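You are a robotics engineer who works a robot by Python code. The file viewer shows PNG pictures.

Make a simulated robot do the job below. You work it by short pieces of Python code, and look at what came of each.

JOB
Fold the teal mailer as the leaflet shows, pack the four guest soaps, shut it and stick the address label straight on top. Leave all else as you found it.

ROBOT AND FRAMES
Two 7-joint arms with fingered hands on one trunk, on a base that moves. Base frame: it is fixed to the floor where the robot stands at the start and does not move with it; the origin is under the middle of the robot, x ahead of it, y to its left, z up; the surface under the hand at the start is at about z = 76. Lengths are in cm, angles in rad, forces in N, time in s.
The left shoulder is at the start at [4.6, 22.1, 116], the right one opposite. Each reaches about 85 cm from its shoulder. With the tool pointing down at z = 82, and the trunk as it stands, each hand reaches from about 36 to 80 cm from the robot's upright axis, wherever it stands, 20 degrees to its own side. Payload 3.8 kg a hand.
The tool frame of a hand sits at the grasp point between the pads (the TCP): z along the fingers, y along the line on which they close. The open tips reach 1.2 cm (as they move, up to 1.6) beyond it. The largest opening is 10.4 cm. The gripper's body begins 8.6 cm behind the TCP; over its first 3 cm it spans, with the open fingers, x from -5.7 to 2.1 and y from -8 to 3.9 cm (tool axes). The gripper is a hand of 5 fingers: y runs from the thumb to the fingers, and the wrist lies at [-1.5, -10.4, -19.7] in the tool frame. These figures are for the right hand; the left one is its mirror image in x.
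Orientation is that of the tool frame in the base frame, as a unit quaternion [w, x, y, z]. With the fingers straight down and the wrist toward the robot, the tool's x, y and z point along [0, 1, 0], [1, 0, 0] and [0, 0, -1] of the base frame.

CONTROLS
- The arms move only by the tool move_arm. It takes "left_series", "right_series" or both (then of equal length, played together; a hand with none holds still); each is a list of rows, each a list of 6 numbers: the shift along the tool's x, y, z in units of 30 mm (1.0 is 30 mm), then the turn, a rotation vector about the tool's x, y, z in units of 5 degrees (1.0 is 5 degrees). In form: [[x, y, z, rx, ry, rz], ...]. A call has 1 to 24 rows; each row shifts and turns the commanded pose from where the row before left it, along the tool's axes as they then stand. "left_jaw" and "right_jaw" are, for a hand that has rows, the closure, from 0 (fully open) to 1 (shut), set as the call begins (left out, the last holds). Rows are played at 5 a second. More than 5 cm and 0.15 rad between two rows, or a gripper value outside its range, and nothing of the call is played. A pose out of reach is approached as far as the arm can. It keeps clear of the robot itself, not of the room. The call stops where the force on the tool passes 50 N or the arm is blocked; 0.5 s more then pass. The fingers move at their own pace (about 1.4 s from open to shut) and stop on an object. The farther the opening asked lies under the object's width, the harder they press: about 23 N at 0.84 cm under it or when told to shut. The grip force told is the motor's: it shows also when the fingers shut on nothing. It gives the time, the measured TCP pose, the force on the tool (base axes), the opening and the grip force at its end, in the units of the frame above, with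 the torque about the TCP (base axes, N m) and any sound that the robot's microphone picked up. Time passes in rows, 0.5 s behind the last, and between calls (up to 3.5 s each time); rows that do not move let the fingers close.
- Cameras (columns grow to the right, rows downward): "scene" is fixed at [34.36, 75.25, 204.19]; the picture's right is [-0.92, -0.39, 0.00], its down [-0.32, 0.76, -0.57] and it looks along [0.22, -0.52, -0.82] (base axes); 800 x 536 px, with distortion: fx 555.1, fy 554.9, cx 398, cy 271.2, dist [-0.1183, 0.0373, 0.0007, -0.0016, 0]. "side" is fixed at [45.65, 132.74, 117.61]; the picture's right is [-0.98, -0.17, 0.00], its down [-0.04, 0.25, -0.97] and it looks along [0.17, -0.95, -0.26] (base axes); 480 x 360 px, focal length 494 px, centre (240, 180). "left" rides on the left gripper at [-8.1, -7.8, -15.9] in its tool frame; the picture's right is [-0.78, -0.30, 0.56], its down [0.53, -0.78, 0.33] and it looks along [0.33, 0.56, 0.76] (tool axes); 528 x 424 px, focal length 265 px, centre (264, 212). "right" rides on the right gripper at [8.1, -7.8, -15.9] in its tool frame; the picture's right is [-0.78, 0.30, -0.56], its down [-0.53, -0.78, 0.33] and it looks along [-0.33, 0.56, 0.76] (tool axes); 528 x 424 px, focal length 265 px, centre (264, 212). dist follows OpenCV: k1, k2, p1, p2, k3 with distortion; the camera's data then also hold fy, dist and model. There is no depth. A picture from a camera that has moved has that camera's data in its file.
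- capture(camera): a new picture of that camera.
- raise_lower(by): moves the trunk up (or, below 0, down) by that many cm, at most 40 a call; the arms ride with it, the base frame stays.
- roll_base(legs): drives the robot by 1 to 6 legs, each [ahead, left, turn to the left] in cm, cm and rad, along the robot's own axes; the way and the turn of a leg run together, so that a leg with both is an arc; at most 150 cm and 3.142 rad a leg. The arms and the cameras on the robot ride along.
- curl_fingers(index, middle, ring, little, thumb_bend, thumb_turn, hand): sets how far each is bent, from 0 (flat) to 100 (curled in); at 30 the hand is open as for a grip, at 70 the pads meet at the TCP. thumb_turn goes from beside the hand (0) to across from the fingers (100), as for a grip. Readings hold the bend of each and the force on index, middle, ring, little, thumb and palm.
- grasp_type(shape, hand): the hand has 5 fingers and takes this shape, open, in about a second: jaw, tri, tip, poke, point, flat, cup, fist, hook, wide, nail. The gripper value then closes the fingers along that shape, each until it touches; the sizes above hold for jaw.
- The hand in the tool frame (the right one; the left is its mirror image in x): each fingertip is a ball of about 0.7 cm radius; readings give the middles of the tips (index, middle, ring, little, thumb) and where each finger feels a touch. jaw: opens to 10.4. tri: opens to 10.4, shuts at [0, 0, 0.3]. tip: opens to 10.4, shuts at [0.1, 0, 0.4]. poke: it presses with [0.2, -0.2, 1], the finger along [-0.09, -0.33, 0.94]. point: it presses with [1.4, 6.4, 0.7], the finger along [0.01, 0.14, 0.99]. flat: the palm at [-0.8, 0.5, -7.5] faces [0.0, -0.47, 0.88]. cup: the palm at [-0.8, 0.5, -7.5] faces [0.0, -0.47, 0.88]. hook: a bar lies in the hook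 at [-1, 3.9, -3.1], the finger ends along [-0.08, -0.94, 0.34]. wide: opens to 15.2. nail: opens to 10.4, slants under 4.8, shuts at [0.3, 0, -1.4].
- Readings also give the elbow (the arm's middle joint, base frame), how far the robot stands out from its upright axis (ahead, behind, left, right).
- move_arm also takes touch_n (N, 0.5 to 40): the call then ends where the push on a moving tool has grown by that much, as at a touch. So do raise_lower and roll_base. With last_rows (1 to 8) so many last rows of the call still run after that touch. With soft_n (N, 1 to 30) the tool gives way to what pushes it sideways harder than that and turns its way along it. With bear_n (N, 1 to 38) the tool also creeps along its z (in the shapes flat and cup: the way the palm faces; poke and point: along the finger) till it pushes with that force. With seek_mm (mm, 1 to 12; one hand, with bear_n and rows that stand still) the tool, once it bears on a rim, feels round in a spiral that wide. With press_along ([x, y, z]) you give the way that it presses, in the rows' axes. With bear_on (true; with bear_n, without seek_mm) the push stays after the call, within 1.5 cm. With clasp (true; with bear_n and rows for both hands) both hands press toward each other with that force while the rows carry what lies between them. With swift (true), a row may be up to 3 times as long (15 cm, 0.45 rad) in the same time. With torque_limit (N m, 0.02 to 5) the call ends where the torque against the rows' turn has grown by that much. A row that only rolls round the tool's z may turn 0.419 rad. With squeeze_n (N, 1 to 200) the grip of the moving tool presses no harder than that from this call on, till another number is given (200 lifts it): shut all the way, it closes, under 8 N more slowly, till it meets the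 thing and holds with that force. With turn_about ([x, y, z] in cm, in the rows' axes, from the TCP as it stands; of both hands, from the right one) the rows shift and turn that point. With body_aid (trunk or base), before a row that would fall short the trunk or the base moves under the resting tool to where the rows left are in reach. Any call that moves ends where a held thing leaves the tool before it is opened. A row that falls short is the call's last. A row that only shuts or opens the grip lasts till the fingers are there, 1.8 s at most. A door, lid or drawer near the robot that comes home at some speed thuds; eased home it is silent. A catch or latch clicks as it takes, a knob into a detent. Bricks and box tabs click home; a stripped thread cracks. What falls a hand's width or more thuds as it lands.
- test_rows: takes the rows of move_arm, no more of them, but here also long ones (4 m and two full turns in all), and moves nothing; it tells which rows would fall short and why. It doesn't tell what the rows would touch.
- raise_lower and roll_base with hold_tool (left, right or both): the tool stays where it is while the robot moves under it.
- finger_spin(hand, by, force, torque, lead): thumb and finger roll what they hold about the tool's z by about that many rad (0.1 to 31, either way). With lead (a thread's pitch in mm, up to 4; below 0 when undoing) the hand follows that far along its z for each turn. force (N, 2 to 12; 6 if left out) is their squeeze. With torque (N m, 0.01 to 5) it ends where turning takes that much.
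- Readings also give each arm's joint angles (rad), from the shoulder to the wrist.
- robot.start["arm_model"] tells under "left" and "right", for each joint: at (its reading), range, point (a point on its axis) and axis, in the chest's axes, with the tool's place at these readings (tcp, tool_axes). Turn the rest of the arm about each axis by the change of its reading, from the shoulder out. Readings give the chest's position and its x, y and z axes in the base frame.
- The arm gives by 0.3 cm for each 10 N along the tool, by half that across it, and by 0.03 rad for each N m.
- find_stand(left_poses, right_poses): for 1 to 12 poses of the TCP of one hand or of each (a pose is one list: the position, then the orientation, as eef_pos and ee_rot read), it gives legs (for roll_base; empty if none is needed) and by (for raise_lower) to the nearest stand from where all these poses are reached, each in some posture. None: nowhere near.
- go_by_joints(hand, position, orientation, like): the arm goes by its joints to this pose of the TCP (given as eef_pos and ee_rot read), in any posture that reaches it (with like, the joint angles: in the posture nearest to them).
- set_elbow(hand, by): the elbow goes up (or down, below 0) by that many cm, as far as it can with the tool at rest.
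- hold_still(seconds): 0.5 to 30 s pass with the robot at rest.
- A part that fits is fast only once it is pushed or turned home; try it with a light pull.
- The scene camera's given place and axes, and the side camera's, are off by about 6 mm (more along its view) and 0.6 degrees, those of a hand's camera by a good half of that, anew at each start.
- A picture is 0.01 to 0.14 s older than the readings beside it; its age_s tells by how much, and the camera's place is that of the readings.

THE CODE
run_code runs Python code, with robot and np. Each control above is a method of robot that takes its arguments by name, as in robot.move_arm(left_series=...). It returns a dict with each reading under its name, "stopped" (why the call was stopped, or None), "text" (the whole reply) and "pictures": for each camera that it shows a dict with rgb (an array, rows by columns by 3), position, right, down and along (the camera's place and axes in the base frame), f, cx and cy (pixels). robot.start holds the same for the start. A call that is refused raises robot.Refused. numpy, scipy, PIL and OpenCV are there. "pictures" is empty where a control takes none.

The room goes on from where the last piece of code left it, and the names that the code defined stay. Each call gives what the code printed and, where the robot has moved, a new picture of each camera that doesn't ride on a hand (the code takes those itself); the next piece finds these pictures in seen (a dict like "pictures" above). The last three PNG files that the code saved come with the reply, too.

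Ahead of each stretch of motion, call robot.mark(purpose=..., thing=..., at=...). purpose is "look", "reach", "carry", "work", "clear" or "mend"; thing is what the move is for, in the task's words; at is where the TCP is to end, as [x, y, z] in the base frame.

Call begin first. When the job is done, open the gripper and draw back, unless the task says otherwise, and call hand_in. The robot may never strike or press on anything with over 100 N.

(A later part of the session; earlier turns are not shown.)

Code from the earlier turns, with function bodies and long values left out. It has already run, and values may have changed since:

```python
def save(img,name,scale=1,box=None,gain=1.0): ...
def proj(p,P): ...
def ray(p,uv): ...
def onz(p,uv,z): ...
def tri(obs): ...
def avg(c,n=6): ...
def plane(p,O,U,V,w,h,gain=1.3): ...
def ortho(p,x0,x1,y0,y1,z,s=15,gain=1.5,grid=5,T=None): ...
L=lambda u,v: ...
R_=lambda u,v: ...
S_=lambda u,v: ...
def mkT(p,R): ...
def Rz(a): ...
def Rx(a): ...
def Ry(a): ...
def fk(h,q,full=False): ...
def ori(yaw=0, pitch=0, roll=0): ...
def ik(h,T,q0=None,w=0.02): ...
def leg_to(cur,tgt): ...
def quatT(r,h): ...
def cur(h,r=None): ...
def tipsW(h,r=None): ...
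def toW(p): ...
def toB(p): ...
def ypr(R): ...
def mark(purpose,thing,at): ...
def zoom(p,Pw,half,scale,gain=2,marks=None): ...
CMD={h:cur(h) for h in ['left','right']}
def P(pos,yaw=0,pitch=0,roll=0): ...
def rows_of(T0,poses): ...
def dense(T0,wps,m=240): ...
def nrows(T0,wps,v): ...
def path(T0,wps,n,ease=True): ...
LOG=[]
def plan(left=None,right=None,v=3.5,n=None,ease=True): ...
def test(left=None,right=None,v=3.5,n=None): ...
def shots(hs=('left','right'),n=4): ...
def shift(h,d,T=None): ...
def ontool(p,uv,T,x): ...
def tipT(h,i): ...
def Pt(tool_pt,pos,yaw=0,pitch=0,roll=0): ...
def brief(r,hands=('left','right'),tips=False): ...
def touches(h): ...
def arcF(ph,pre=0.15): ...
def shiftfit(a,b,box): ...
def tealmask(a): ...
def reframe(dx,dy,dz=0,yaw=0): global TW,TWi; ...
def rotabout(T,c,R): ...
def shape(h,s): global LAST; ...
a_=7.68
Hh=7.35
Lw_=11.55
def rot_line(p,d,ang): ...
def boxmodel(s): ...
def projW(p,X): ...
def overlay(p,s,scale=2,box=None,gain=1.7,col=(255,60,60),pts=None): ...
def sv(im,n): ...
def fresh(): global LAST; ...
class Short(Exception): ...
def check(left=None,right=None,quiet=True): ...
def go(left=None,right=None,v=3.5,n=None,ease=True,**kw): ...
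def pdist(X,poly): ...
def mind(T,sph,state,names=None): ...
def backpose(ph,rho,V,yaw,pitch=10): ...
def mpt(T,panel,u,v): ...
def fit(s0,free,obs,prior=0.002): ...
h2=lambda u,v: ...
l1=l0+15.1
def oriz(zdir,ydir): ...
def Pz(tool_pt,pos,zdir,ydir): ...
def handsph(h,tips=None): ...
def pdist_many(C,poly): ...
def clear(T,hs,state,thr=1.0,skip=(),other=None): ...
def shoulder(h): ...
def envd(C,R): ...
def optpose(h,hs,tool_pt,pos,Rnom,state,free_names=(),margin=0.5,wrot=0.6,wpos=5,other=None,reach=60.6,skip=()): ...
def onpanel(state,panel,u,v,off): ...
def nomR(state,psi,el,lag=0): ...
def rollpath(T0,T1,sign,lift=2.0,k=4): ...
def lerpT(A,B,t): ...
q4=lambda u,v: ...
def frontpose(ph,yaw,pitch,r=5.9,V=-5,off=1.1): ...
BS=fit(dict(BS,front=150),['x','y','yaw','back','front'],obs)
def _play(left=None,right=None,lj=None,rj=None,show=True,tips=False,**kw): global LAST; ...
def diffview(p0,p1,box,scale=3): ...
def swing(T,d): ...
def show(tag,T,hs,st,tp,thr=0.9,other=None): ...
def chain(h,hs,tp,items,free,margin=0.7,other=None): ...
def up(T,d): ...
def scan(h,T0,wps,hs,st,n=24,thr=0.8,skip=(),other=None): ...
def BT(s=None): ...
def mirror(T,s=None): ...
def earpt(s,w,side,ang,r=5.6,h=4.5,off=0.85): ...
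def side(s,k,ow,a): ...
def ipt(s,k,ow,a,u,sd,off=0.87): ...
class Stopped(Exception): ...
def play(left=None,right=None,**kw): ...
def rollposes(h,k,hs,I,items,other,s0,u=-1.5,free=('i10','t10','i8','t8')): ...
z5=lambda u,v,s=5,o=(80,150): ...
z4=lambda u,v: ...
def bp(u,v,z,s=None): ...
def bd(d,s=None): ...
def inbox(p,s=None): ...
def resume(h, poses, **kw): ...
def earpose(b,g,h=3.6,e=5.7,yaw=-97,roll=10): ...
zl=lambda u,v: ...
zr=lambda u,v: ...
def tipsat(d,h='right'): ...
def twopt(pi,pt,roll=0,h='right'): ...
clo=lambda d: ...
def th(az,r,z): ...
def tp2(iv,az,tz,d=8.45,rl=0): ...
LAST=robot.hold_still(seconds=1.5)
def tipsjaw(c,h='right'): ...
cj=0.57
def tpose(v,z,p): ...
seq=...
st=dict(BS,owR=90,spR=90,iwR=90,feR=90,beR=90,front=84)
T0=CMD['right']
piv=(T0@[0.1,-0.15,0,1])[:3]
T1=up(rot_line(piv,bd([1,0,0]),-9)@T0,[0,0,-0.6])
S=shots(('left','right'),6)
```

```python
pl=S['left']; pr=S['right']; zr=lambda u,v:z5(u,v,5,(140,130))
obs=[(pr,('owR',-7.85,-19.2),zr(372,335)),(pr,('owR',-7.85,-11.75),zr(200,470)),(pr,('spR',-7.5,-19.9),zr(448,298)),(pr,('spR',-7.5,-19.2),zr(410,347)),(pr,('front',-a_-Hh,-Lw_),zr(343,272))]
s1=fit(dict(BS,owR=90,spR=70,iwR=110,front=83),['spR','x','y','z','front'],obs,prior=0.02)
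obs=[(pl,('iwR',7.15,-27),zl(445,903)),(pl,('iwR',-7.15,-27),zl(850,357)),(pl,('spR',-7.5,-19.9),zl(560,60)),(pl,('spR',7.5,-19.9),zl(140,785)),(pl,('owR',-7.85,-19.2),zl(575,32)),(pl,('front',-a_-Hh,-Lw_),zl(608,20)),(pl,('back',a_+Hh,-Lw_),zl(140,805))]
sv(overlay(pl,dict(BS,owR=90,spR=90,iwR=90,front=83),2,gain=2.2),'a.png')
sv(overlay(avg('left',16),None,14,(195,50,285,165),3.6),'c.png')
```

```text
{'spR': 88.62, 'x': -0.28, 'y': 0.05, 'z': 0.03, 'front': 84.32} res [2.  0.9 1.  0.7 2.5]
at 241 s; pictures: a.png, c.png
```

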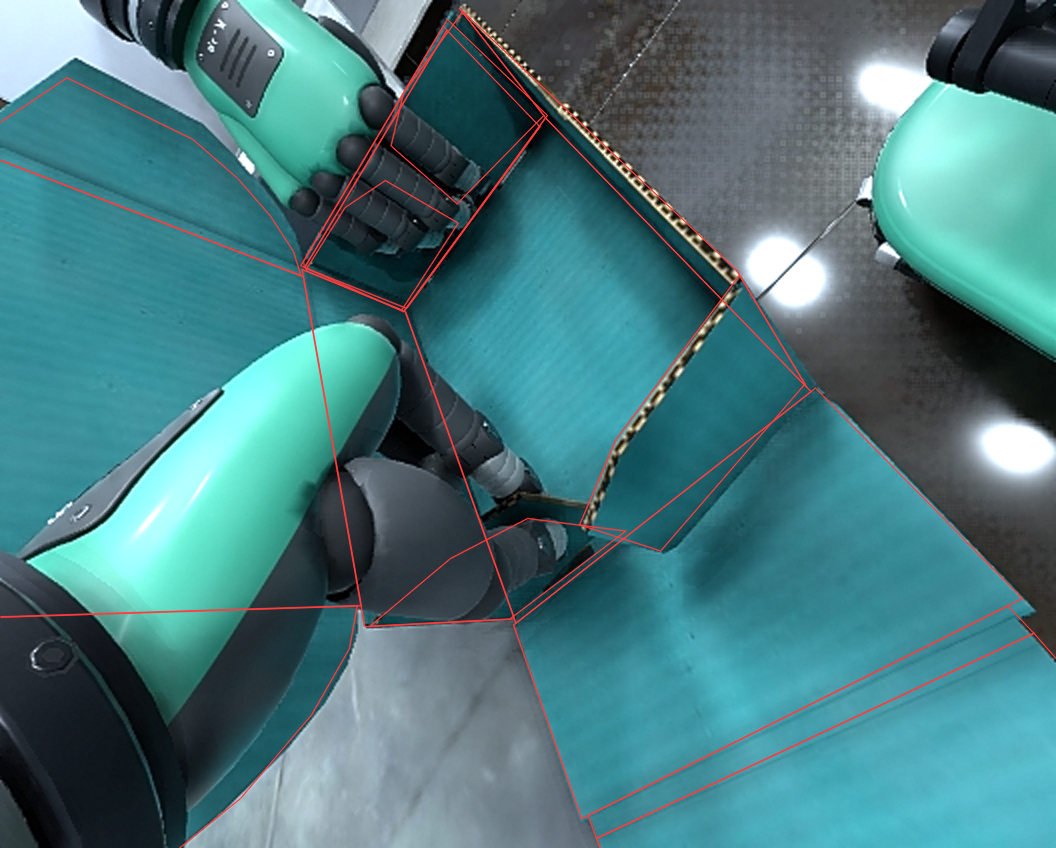

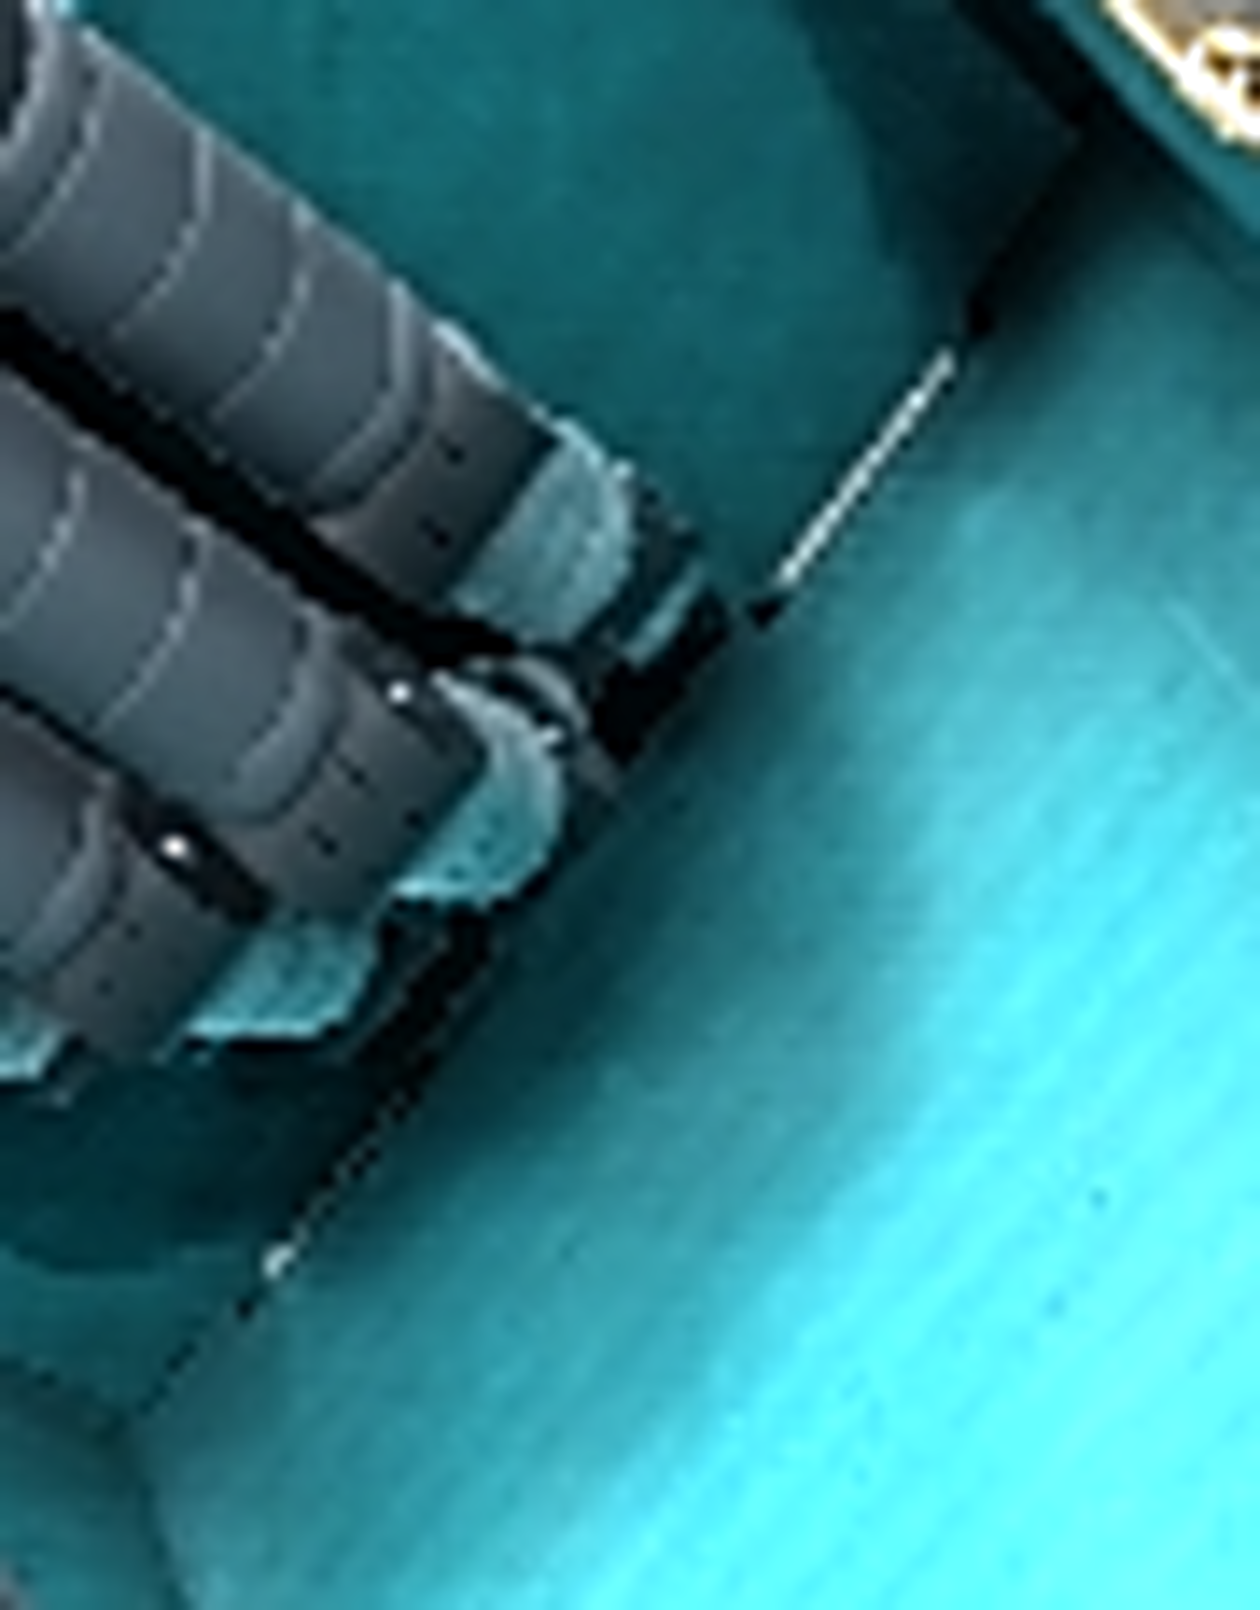

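```python
r=play(right=[CMD['right']]*6,bear_n=22,tips=True); print(LAST['right_gripper_force'])
print([l for l in LOG[-1].split('\n') if not l.startswith(('left','right','chest','trunk','robot','stands'))])
sv(overlay(avg('left',10),None,14,(195,50,285,165),3.6),'c.png'); sv(overlay(avg('right',6),None,5,(140,130,340,330),2.6),'b.png');print(LAST['left_ft_force'],[inbox(p).round(1) for p in tipsW('right')])
```

```text
t 242.4 stopped: 
  right W [ -2.44 -11.4    2.05] ypr [88.1 -8.6 -0.5] F [-2.5 -1.1 21.9] gap 1.47 jaw ff [12.7, 5.9, 0.4, 0.0, 20.1, 0.0] elb [-26. -40.  19.]
    tipsW [[-3.04, -10.19, 1.63], [-1.29, -10.28, 1.72], [0.4, -10.18, 2.0], [1.89, -10.08, 3.12], [-2.51, -12.08, 2.06]] 
    tool [[0.65, 1.23, 0.23], [-1.11, 1.19, 0.16], [-2.79, 1.31, -0.12], [-4.29, 1.29, -1.24], [0.05, -0.68, 0.09]]
     right_mean force [-1.85, -0.26, 18.03]
     right_touch [[0.61, 0.82, 0.26], [-1.15, 0.83, 0.3], [-2.71, 0.76, -0.11], None, [-0.1, -0.22, -0.02]]
  | heard: click, click
22.9
['t: 242.4', 'heard: click, click']
[0.4, 1.6, 1.2] [array([ -2.4, -10.4,   1.4]), array([ -0.6, -10.4,   1.5]), array([  1.1, -10.2,   1.8]), array([  2.6, -10.1,   2.9]), array([ -1.8, -12.3,   1.9])]
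at 242 s; pictures: scene, side, c.png, b.png
```

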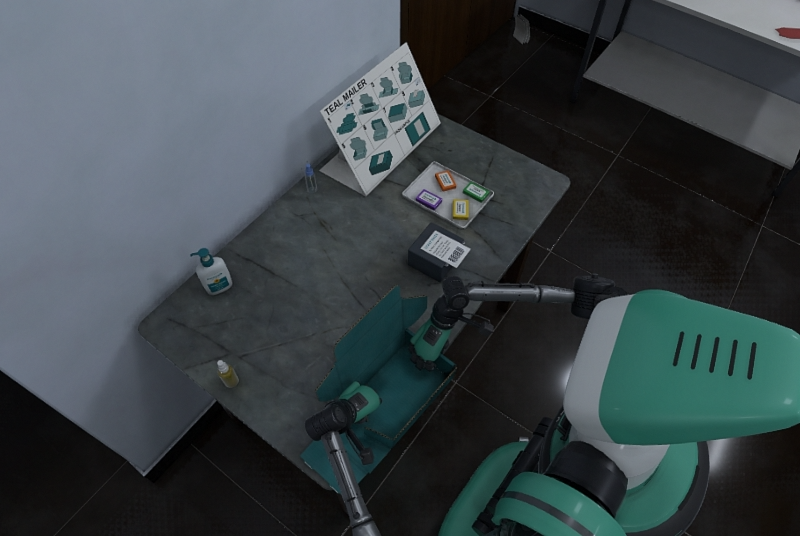

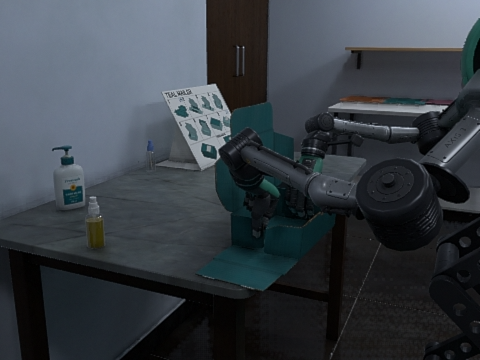

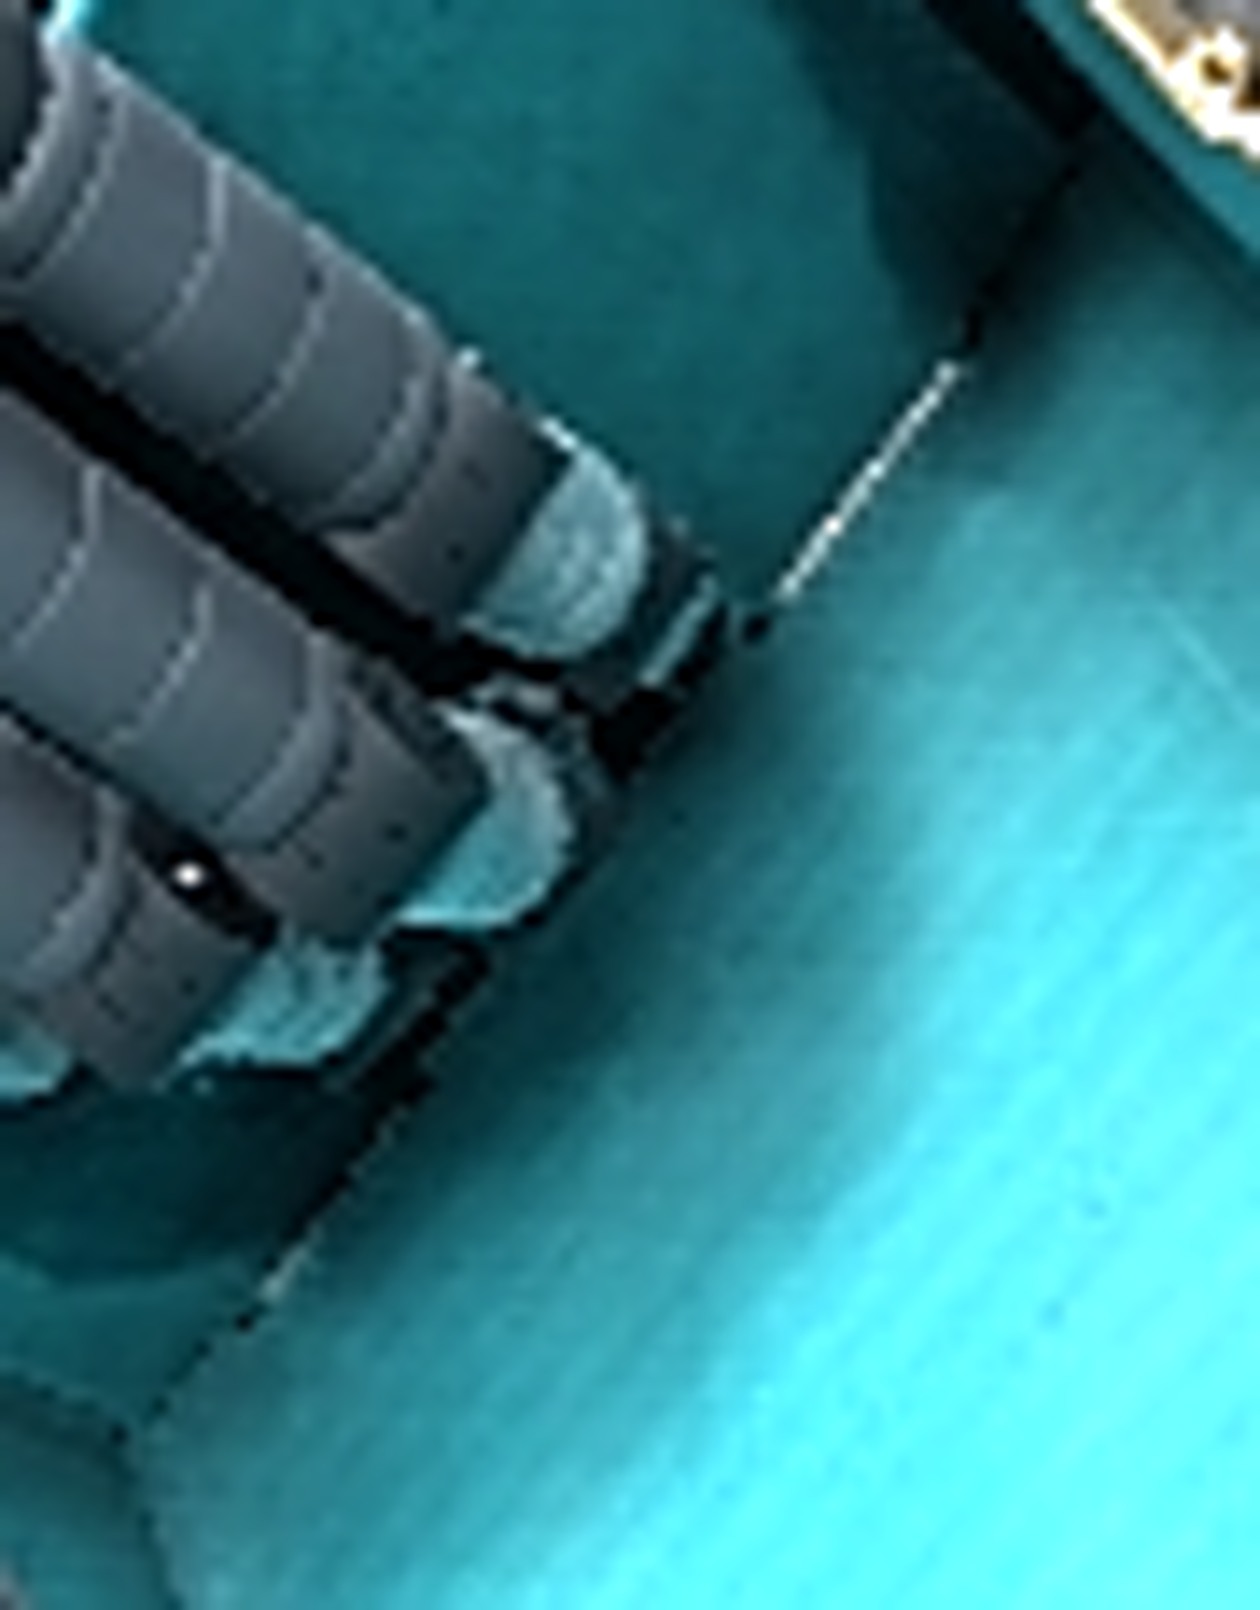

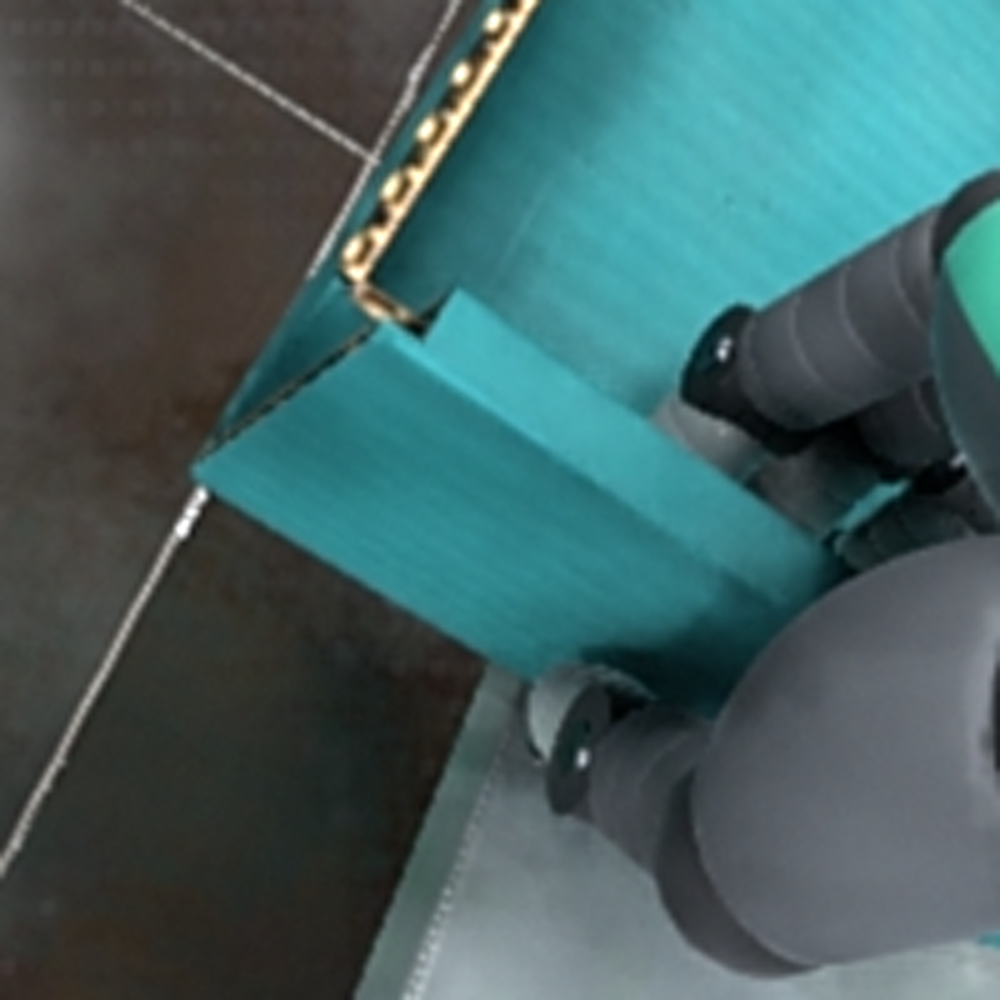

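```python
BS.update(owR=90,spR=90,iwR=90,feR=90,beR=90,front=84,back=86,x=-0.3,y=0.1,feL=75,beL=85)
B2=dict(BS,y=BS['y']+4.6)
CMD['left']=cur('left'); T0=CMD['left']; hsL=handsph('left')
Lw=[up(T0,[-0.2,0,2.5]),up(T0,[-0.8,0.8,5.6]),P([-1.5,19,12],-85,20,0),P([-4.5,27.5,11.5],-72,40,-18)]
PL=[T0]+path(T0,Lw,13)
R0_=CMD['right']; Ru=up(cur('right'),[0,0,0.08])
PR=[R0_,lerpT(R0_,Ru,0.5),Ru,Ru,Ru]+path(Ru,[up(Ru,[0,4.6,0])],9)
for i,T in enumerate(PL):
    dy=PR[i][1,3]-Ru[1,3]; c=clear(T,hsL,dict(BS,y=BS['y']+dy),0.8)
    if c: print(i,c)
mark('carry','teal mailer (left side wall over the table edge)',PR[-1][:3,3])
r=play(left=PL,right=PR,lj=0.62,tips=True)
S=shots(('left','right','scene'),3)
sv(overlay(S['left'],B2,2,gain=1.7),'c.png'); sv(overlay(S['right'],B2,2,gain=2.0),'b.png'); sv(overlay(S['scene'],B2,3,(230,216,630,536),1.3),'a.png')
```

```text
0 {'beL': 't8 -0.8'}
1 {'beL': 't8 -0.8'}
2 {'beL': 't10 -0.1'}
   (right off plan by 0.49)
t 246.7 stopped: 
  left W [-4.32 27.53 11.55] ypr [-71.9  40.1 -17.8] F [ 0.5  0.2 -0.7] gap 4.14 tip ff [0.0, 0.0, 0.0, 0.1, 0.0, 0.0] elb [-39.  41.  23.]
    tipsW [[-3.12, 25.44, 12.94], [-3.59, 31.17, 14.45], [-2.28, 32.49, 14.51], [-1.18, 33.39, 14.41], [-5.51, 29.18, 9.59]] 
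    tool [[0.05, 2.75, 0.39], [0.85, -0.34, -4.62], [2.41, -0.62, -5.6], [3.7, -0.82, -6.17], [0.01, -2.81, 0.32]]
  right W [-2.53 -7.28  2.12] ypr [88.1 -9.  -0.2] F [-0.2 -4.1  8.1] gap 1.28 jaw ff [10.4, 4.6, 0.2, 0.1, 19.8, 0.1] elb [-25. -37.  19.]
    tipsW [[-3.15, -6.04, 1.62], [-1.34, -6.08, 1.71], [0.3, -6.06, 2.04], [1.8, -5.95, 3.16], [-2.61, -7.96, 2.14]] 
    tool [[0.66, 1.28, 0.3], [-1.15, 1.29, 0.21], [-2.79, 1.31, -0.12], [-4.29, 1.29, -1.24], [0.05, -0.68, 0.09]]
     right_touch [[0.64, 0.74, 0.37], [-1.02, 0.77, 0.27], None, None, [0.04, -0.18, 0.02]]
at 247 s; pictures: scene, side, c.png, b.png, a.png
```

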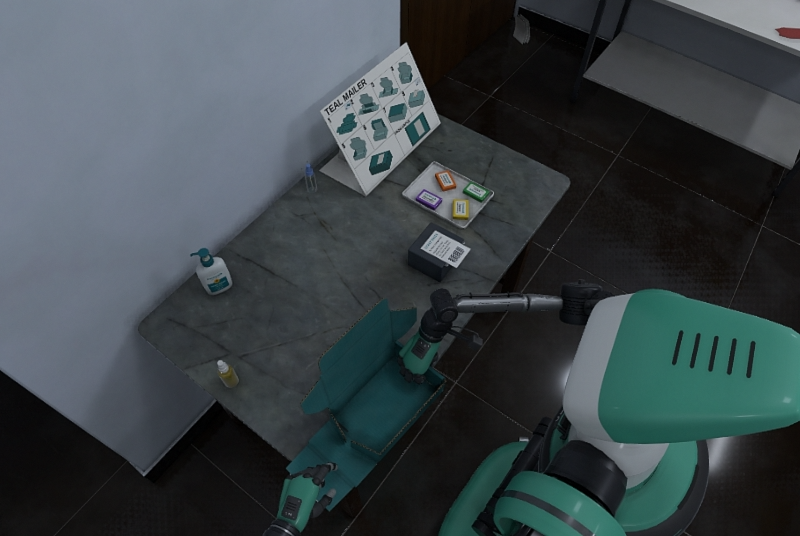

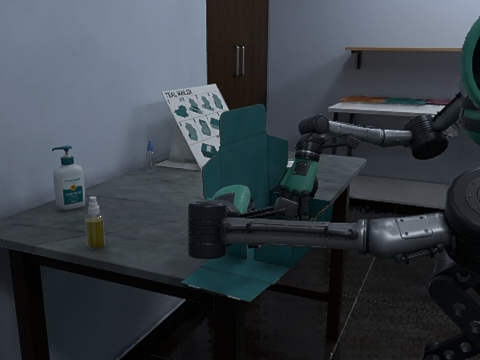

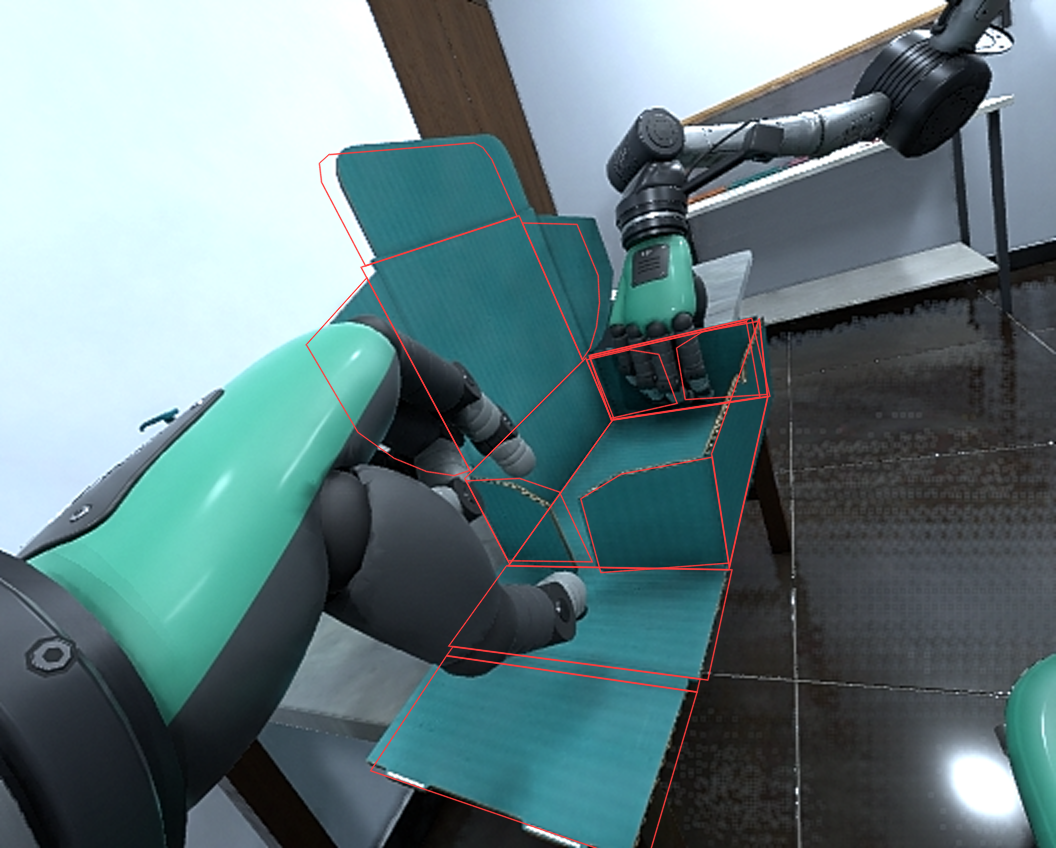

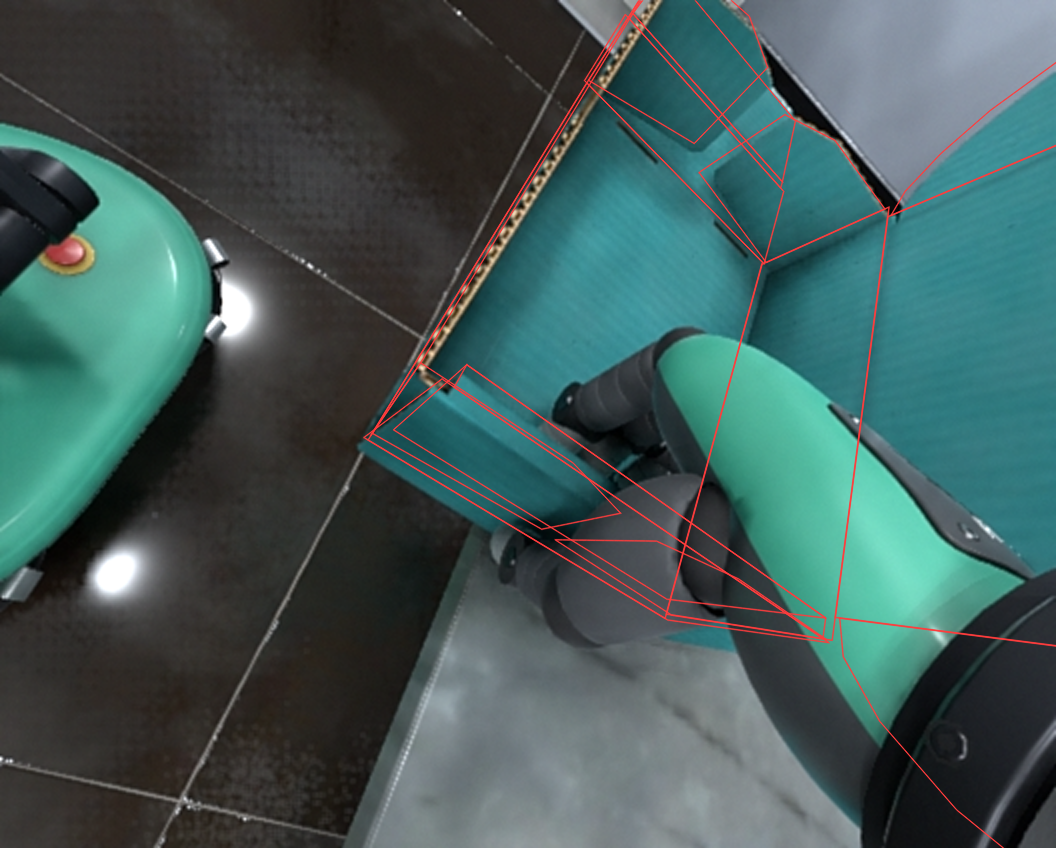

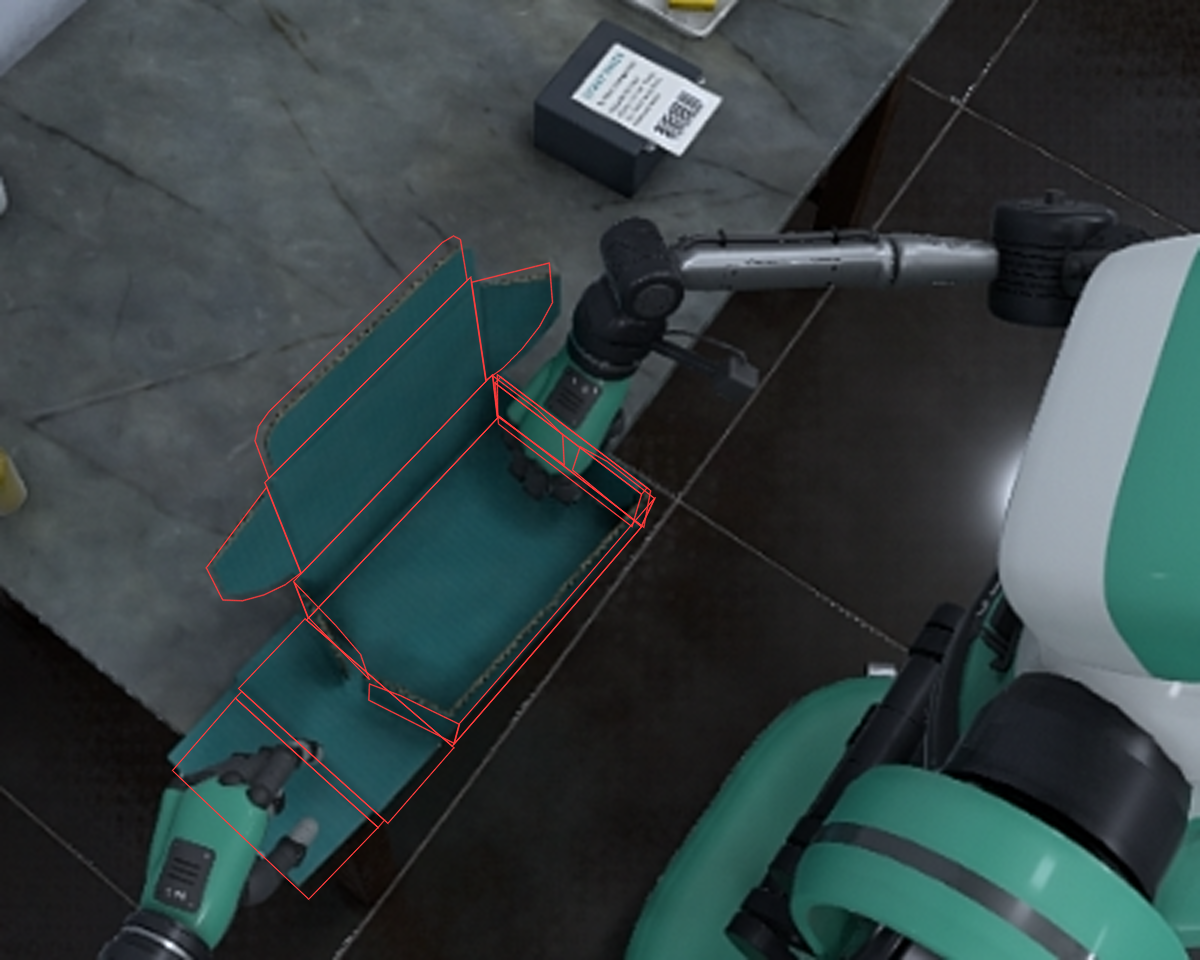

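```python
pl=S['left']
obs=[(pl,('iwL',7.15,27),h2(368,764)),(pl,('owL',7.85,19.2),h2(447,647)),(pl,('owL',-7.85,19.2),h2(705,678)),(pl,('owL',-7.85,11.75),h2(728,570)),(pl,('front',-a_-Hh,Lw_),h2(709,457)),(pl,('front',-a_-Hh,-Lw_),h2(760,318)),(pl,('floor',-a_,-11.75),h2(768,396)),(pl,('floor',a_,-11.75),h2(611,421)),(pl,('lid',l1,-10.75),h2(531,208)),(pl,('lid',l1,10.75),h2(375,260)),(pl,('beL',a_+.45,18.8),h2(578,568)),(pl,('feL',-a_-5.6,18.85),h2(583,497))]
s2=fit(B2,['x','y','z','yaw','back','front','beL','feL'],obs,prior=0.02)
BS.update(x=-0.3,y=4.35,z=0.05,yaw=-2.6,back=87.5,front=84,beL=s2['beL'],feL=s2['feL'])
Rh=P(bp(-1.0,-9.1,1.25),90+BS['yaw'],-2,0); hjo=handsph('right',tipsjaw(0))
print(clear(Rh,hjo,BS,1.2))
T0=CMD['right']; Ra=P(bp(-1.7,-11.0,2.3),90+BS['yaw'],-4,0)
PR=[lerpT(T0,Ra,.5),Ra,Ra,Ra]+path(Ra,[up(Rh,[0,0,0.45])],4)
mark('reach','floor of the teal mailer (hold it down)',Rh[:3,3])
r=resume('right',PR,rj=0.0,tips=True)
mark('work','floor of the teal mailer (hold it down)',Rh[:3,3])
r=play(right=[CMD['right']]*4,bear_n=22,bear_on=True,tips=True)
mark('reach','left side wall of the teal mailer',bp(-3,25.5,-2))
shape('left','jaw'); CMD['left']=cur('left')
S=shots(('left','right'),3)
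sv(overlay(S['left'],BS,2,gain=1.7),'c.png'); sv(overlay(S['right'],BS,2,gain=2.0),'b.png')
```

```text
{'x': -0.19, 'y': 4.59, 'z': 0.05, 'yaw': -2.51, 'back': 89.31, 'front': 83.31, 'beL': 78.93, 'feL': 75.45} res [1.2 1.7 1.2 0.4 1.6 0.3 0.2 1.  1.  0.4 3.7 2. ]
{'floor': 'm10 -0.2', 'owR': 't2 0.6', 'spR': 't2 0.6', 'iwR': 't2 1.1', 'table': 'm10 -0.0'}
   (right off plan by 0.37)
t 248.6 stopped: 
  right W [-1.89 -4.92  1.67] ypr [87.3 -2.4  0.4] F [ 0.4 -1.9  4. ] gap 9.65 jaw ff [0.0, 3.6, 0.1, 0.0, 0.0, 0.0] elb [-25. -36.  18.]
    tipsW [[-2.22, 0.58, 1.03], [-0.57, 1.2, 1.07], [1.23, 0.86, 1.39], [2.64, 0.51, 3.28], [-2.19, -10.81, 1.87]] 
    tool [[0.58, 5.5, 0.42], [-1.04, 6.19, 0.33], [-2.85, 5.92, 0.01], [-4.26, 5.56, -1.88], [0.02, -5.9, 0.05]]
     right_touch [None, [-1.11, 6.47, 1.14], None, None, None]
   (right off plan by 0.63)
t 250.2 stopped: 
  right W [-1.68 -4.7   1.27] ypr [87.5 -0.1 -0.2] F [-0.5 -1.2 19.9] gap 9.48 jaw ff [0.0, 19.0, 0.0, 0.1, 0.1, 0.0] elb [-26. -36.  18.]
    tipsW [[-2.05, 1.19, 1.0], [-0.31, 1.39, 0.95], [1.34, 1.21, 1.32], [2.8, 0.84, 3.16], [-1.95, -10.6, 1.23]] 
    tool [[0.62, 5.87, 0.26], [-1.1, 6.15, 0.32], [-2.76, 6.04, -0.05], [-4.24, 5.73, -1.88], [0.02, -5.9, 0.05]]
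     right_mean force [-1.28, -1.39, 14.96]
     right_still pressing with 22
     right_touch [None, [-0.89, 6.35, 1.03], None, None, None]
t 251.2 stopped: 
  left W [-4.5  27.52 11.64] ypr [-72.1  40.1 -17.6] F [ 0.5 -0.1 -0.3] gap 9.53 jaw ff [0.1, 0.0, 0.1, 0.0, 0.0, 0.0] elb [-39.  41.  23.]
    tipsW [[-2.51, 23.27, 15.14], [-1.29, 24.08, 14.17], [0.26, 24.68, 14.12], [1.5, 26.68, 14.33], [-7.03, 31.33, 7.8]] 
    tool [[-0.5, 5.83, 0.31], [1.14, 5.2, 0.44], [2.74, 5.42, 0.03], [4.38, 4.74, -1.52], [-0.01, -5.96, 0.25]]
at 252 s; pictures: scene, side, c.png, b.png
```

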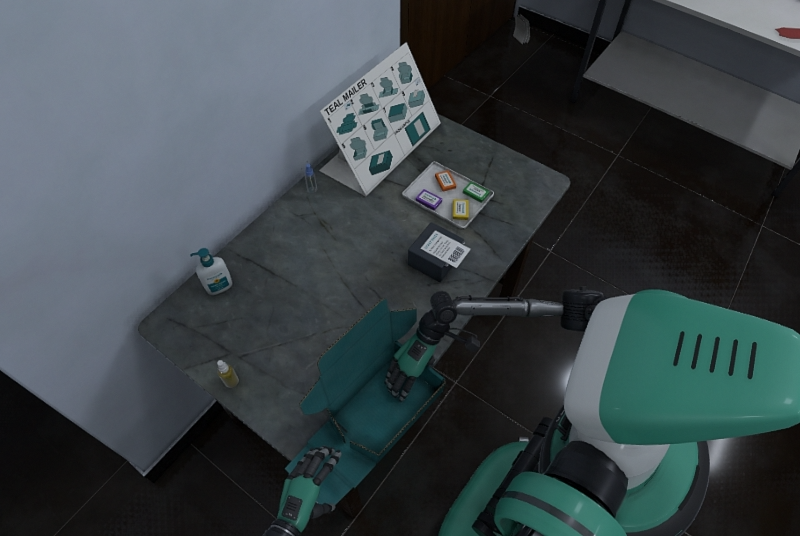

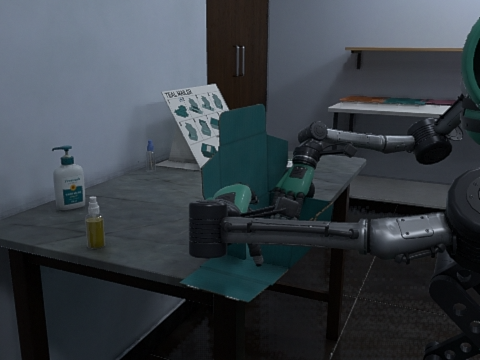

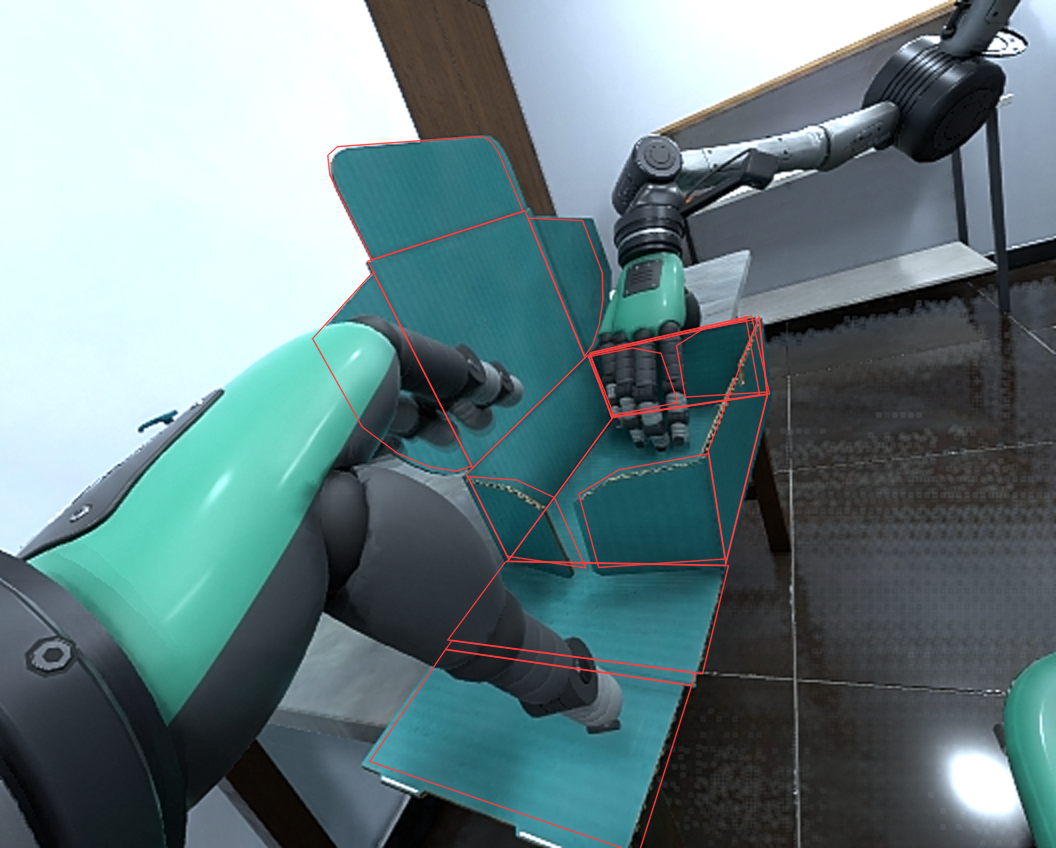

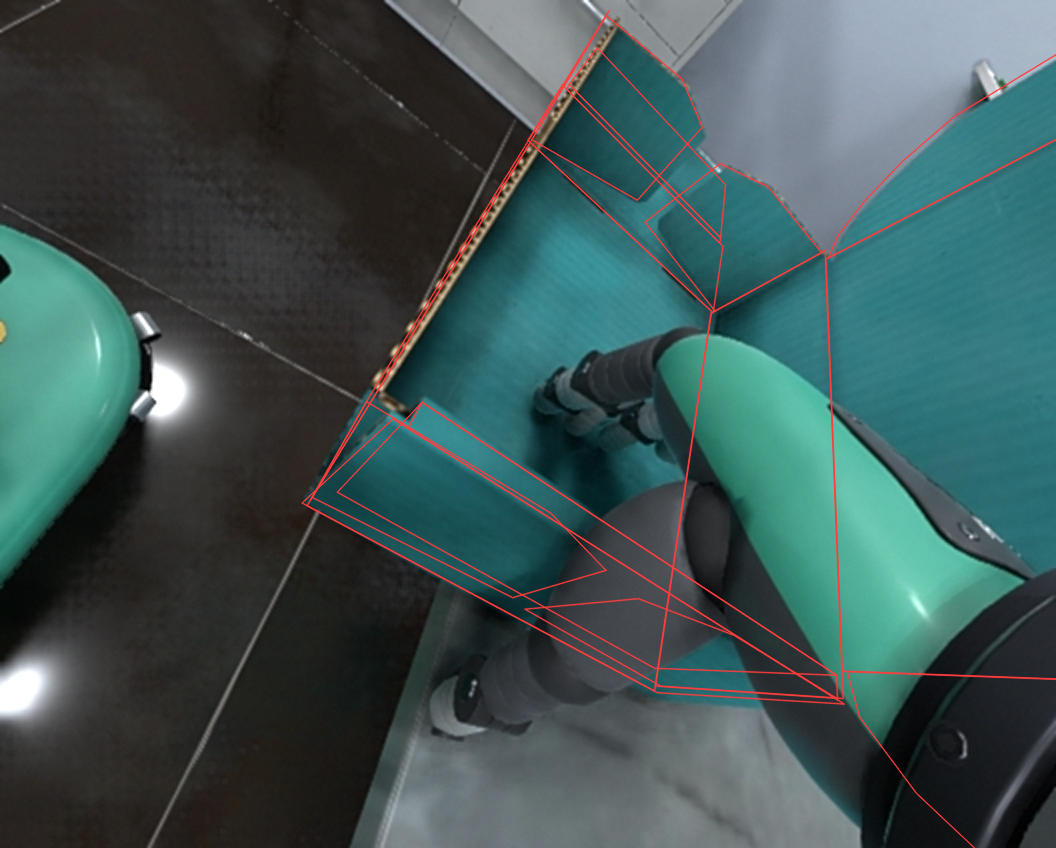

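```python
BS.update(x=-0.22,y=4.65,yaw=-2.7,back=88.5)
tjL=tipsjaw(cj,'left'); hjL=handsph('left',tjL); RO=(cur('right'),handsph('right')); ywL=-90+BS['yaw']; uL=-2.0
def lpose(ow,a,sd,off,o,u=uL-0.6):
    st=side(BS,1,ow,a)
    if ow>45: st['feL']=max(st['feL'],ow); st['beL']=max(st['beL'],ow)
    T=optpose('left',hjL,tjL[0],ipt(BS,1,ow,a,u,sd,off),ori(*o),st,free_names=('i10','m10','i8','m8'),margin=0.3,reach=59.8,other=RO,wrot=1.2)
    print(ow,a,'idx',inbox((T@np.r_[tjL[0],1])[:3]).round(1),'th',inbox((T@np.r_[tjL[4],1])[:3]).round(1),ypr(T[:3,:3]).round(0),clear(T,hjL,st,0.8,other=RO),np.linalg.norm((T@[1.5,-10.4,-19.7,1])[:3]-shoulder('left')).round(1)); return T
LP=[lpose(0,0,5.7,1.4,(-64,82,-58),-3.2),lpose(14,3,5.6,.87,(-68,78,-50),-3.1),lpose(30,6,5.5,.87,(-74,73,-38),-2.9),lpose(48,8,5.4,.87,(-82,68,-22)),lpose(68,9,5.2,.87,(-89,62,-7)),lpose(86,10,4.9,.87,(ywL,57,0)),
    lpose(90,20,4.4,.87,(ywL,48,0)),lpose(90,32,4.0,.87,(ywL,35,0)),lpose(90,45,3.7,.87,(ywL,23,0)),lpose(90,58,3.9,.87,(ywL,13,0))]
LE=[Pt(tjL[4],bp(uL,13.4,4.0),ywL,7,0),Pt(tjL[4],bp(uL,14.3,2.1),ywL,0,0)]
Lw=[Pt(tjL[0],bp(-3.6,28.0,7.5),-68,60,-40),Pt(tjL[0],bp(-3.8,30.0,2.0),-65,76,-53),Pt(tjL[0],bp(-3.6,29.3,-1.5),-64,82,-58),up(LP[0],[0,0,-0.35])]
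scan('left',CMD['left'],Lw,hjL,BS,n=20,thr=0.9)
print(check(**plan(left=Lw+LP[1:]+LE,v=4)))
```

```text
0 0 idx [-3.2 25.6 -1.4] th [-7.9 24.1 -4.8] [-56.  76. -60.] {'iwL': 'i8 0.1'} 59.8
14 3 idx [-3.1 25.2  3.1] th [-7.5 24.6 -1. ] [-66.  78. -52.] {'iwL': 'i8 -0.1'} 59.8
30 6 idx [-2.9 23.4  7.2] th [-6.4 24.2  2.4] [-73.  72. -38.] {'iwL': 'i10 0.0'} 59.8
48 8 idx [-2.6 20.3 10.6] th [-4.5 22.3  5.3] [-82.  68. -22.] {'iwL': 'i10 0.0'} 59.8
68 9 idx [-2.6 15.9 12.7] th [-2.8 18.8  7.5] [-89.  62.  -7.] {'iwL': 'i10 0.0'} 58.4
86 10 idx [-2.6 11.7 13.1] th [-2.  15.   8.1] [-93.  57.   0.] {'iwL': 'm10 0.0'} 56.5
90 20 idx [-2.6  9.3 12. ] th [-2.  13.4  7.7] [-93.  48.   0.] {'owL': 't10 0.8', 'spL': 't10 0.8', 'iwL': 'm10 0.0'} 54.1
90 32 idx [-2.6  8.2 10.6] th [-2.  13.1  7.2] [-93.  35.   0.] {'feL': 't10 0.7', 'owL': 't10 0.5', 'spL': 't10 0.5', 'iwL': 'm10 0.0'} 51.5
90 45 idx [-2.6  7.6  8.8] th [-2.  13.1  6.6] [-93.  23.   0.] {'feL': 't10 0.6', 'owL': 't10 0.4', 'spL': 't10 0.7', 'iwL': 'm10 0.0'} 49.4
90 58 idx [-2.6  7.3  6.9] th [-2.  13.1  5.6] [-93.  13.   0.] {'feL': 't10 0.7', 'owL': 't10 0.5', 'iwL': 'm10 0.0'} 48.0
18 [-4.6 31.9 -3.4] {'iwL': 'i10 0.9'}
19 [-4.5 30.1 -3.5] {'iwL': 'i8 0.4'}
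left hand would fall short: row 7, 8 (row 7: the arm is stretched; short by 0.6 cm and 0.035 rad; another posture of the arm reaches the last pose; with body_aid the robot looks for a place from which the rows are in reach)
False
at 254 s; pictures: scene, side
```

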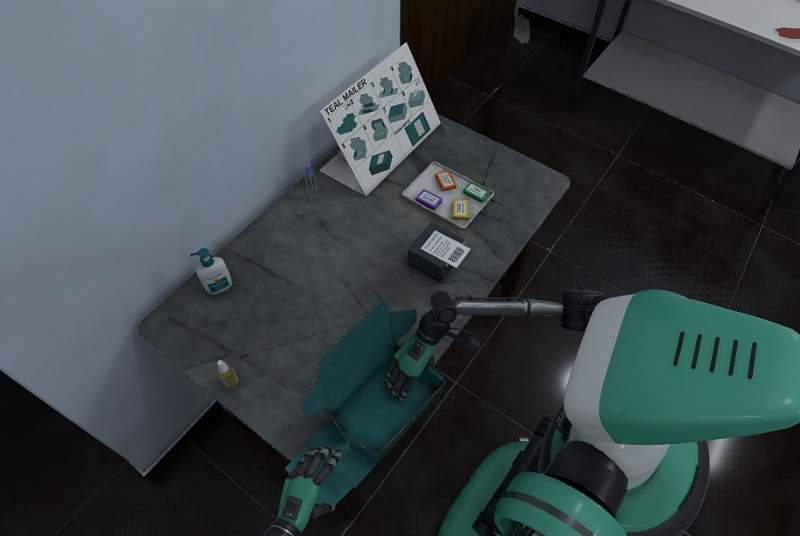

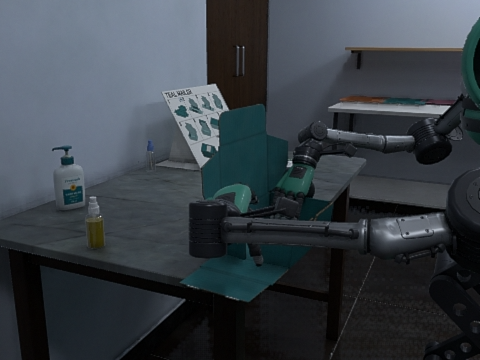

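```python
LP[0]=lpose(0,0,5.7,1.4,(-52,76,-62),-3.4); LP[1]=lpose(14,3,5.6,.87,(-60,75,-52),-3.2); LP[2]=lpose(30,6,5.5,.87,(-69,71,-38),-3.0)
Lw=[Pt(tjL[0],bp(-4.0,28.0,7.5),-62,56,-40),Pt(tjL[0],bp(-4.4,29.7,2.0),-53,68,-55),Pt(tjL[0],bp(-4.1,29.0,-1.5),-50,75,-63),up(LP[0],[0,0,-0.35])]
scan('left',CMD['left'],Lw,hjL,BS,n=20,thr=0.9)
print([inbox((Lw[-1]@np.r_[t,1])[:3]).round(1) for t in tjL])
assert check(**plan(left=Lw+LP[1:]+LE,v=4))
mark('reach','left side wall of the teal mailer',Lw[-1][:3,3])
r=go(left=Lw,v=2.6,lj=cj,tips=True)
S=shots(('left','scene'),3)
sv(overlay(S['left'],BS,2,gain=1.7,pts=tipsW('left')),'c.png'); sv(overlay(S['scene'],BS,3,(230,216,630,536),1.3),'a.png'); print(LAST['right_ft_force'])
```

```text
0 0 idx [-3.4 25.6 -1.4] th [-8.1 23.6 -4.6] [-52.  76. -62.] {'iwL': 'i8 0.1'} 58.4
14 3 idx [-3.2 25.2  3.1] th [-7.6 24.3 -0.9] [-61.  77. -53.] {'iwL': 'i8 -0.1'} 58.4
30 6 idx [-3.  23.4  7.2] th [-6.6 24.1  2.4] [-69.  71. -38.] {'iwL': 'i10 0.0'} 58.7
19 [-4.8 29.9 -3.4] {'iwL': 'i8 0.5'}
[array([-3.4, 25.6, -1.8]), array([-2.8, 26.1, -3.3]), array([-2.3, 27. , -4.6]), array([-2.5, 28.7, -5.8]), array([-8.1, 23.6, -5. ])]
t 261.2 stopped: 
  left W [-4.79 29.77 -3.43] ypr [-51.6  75.7 -62.5] F [ 0.6 -0.9  0.9] gap 4.46 jaw ff [0.0, 0.1, 0.1, 0.0, 0.1, 0.0] elb [-42.  29.  13.]
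    tipsW [[-2.45, 30.28, -1.63], [-1.83, 30.73, -3.09], [-1.2, 31.46, -4.59], [-1.13, 33.19, -5.67], [-7.27, 28.5, -4.81]] 
    tool [[-0.6, 2.91, 0.35], [1.05, 2.92, 0.37], [2.81, 3.02, 0.16], [4.29, 3.18, -1.23], [-0.04, -3.1, 0.23]]
[-1.3, 1.4, 21.2]
at 262 s; pictures: scene, side, c.png, a.png
```

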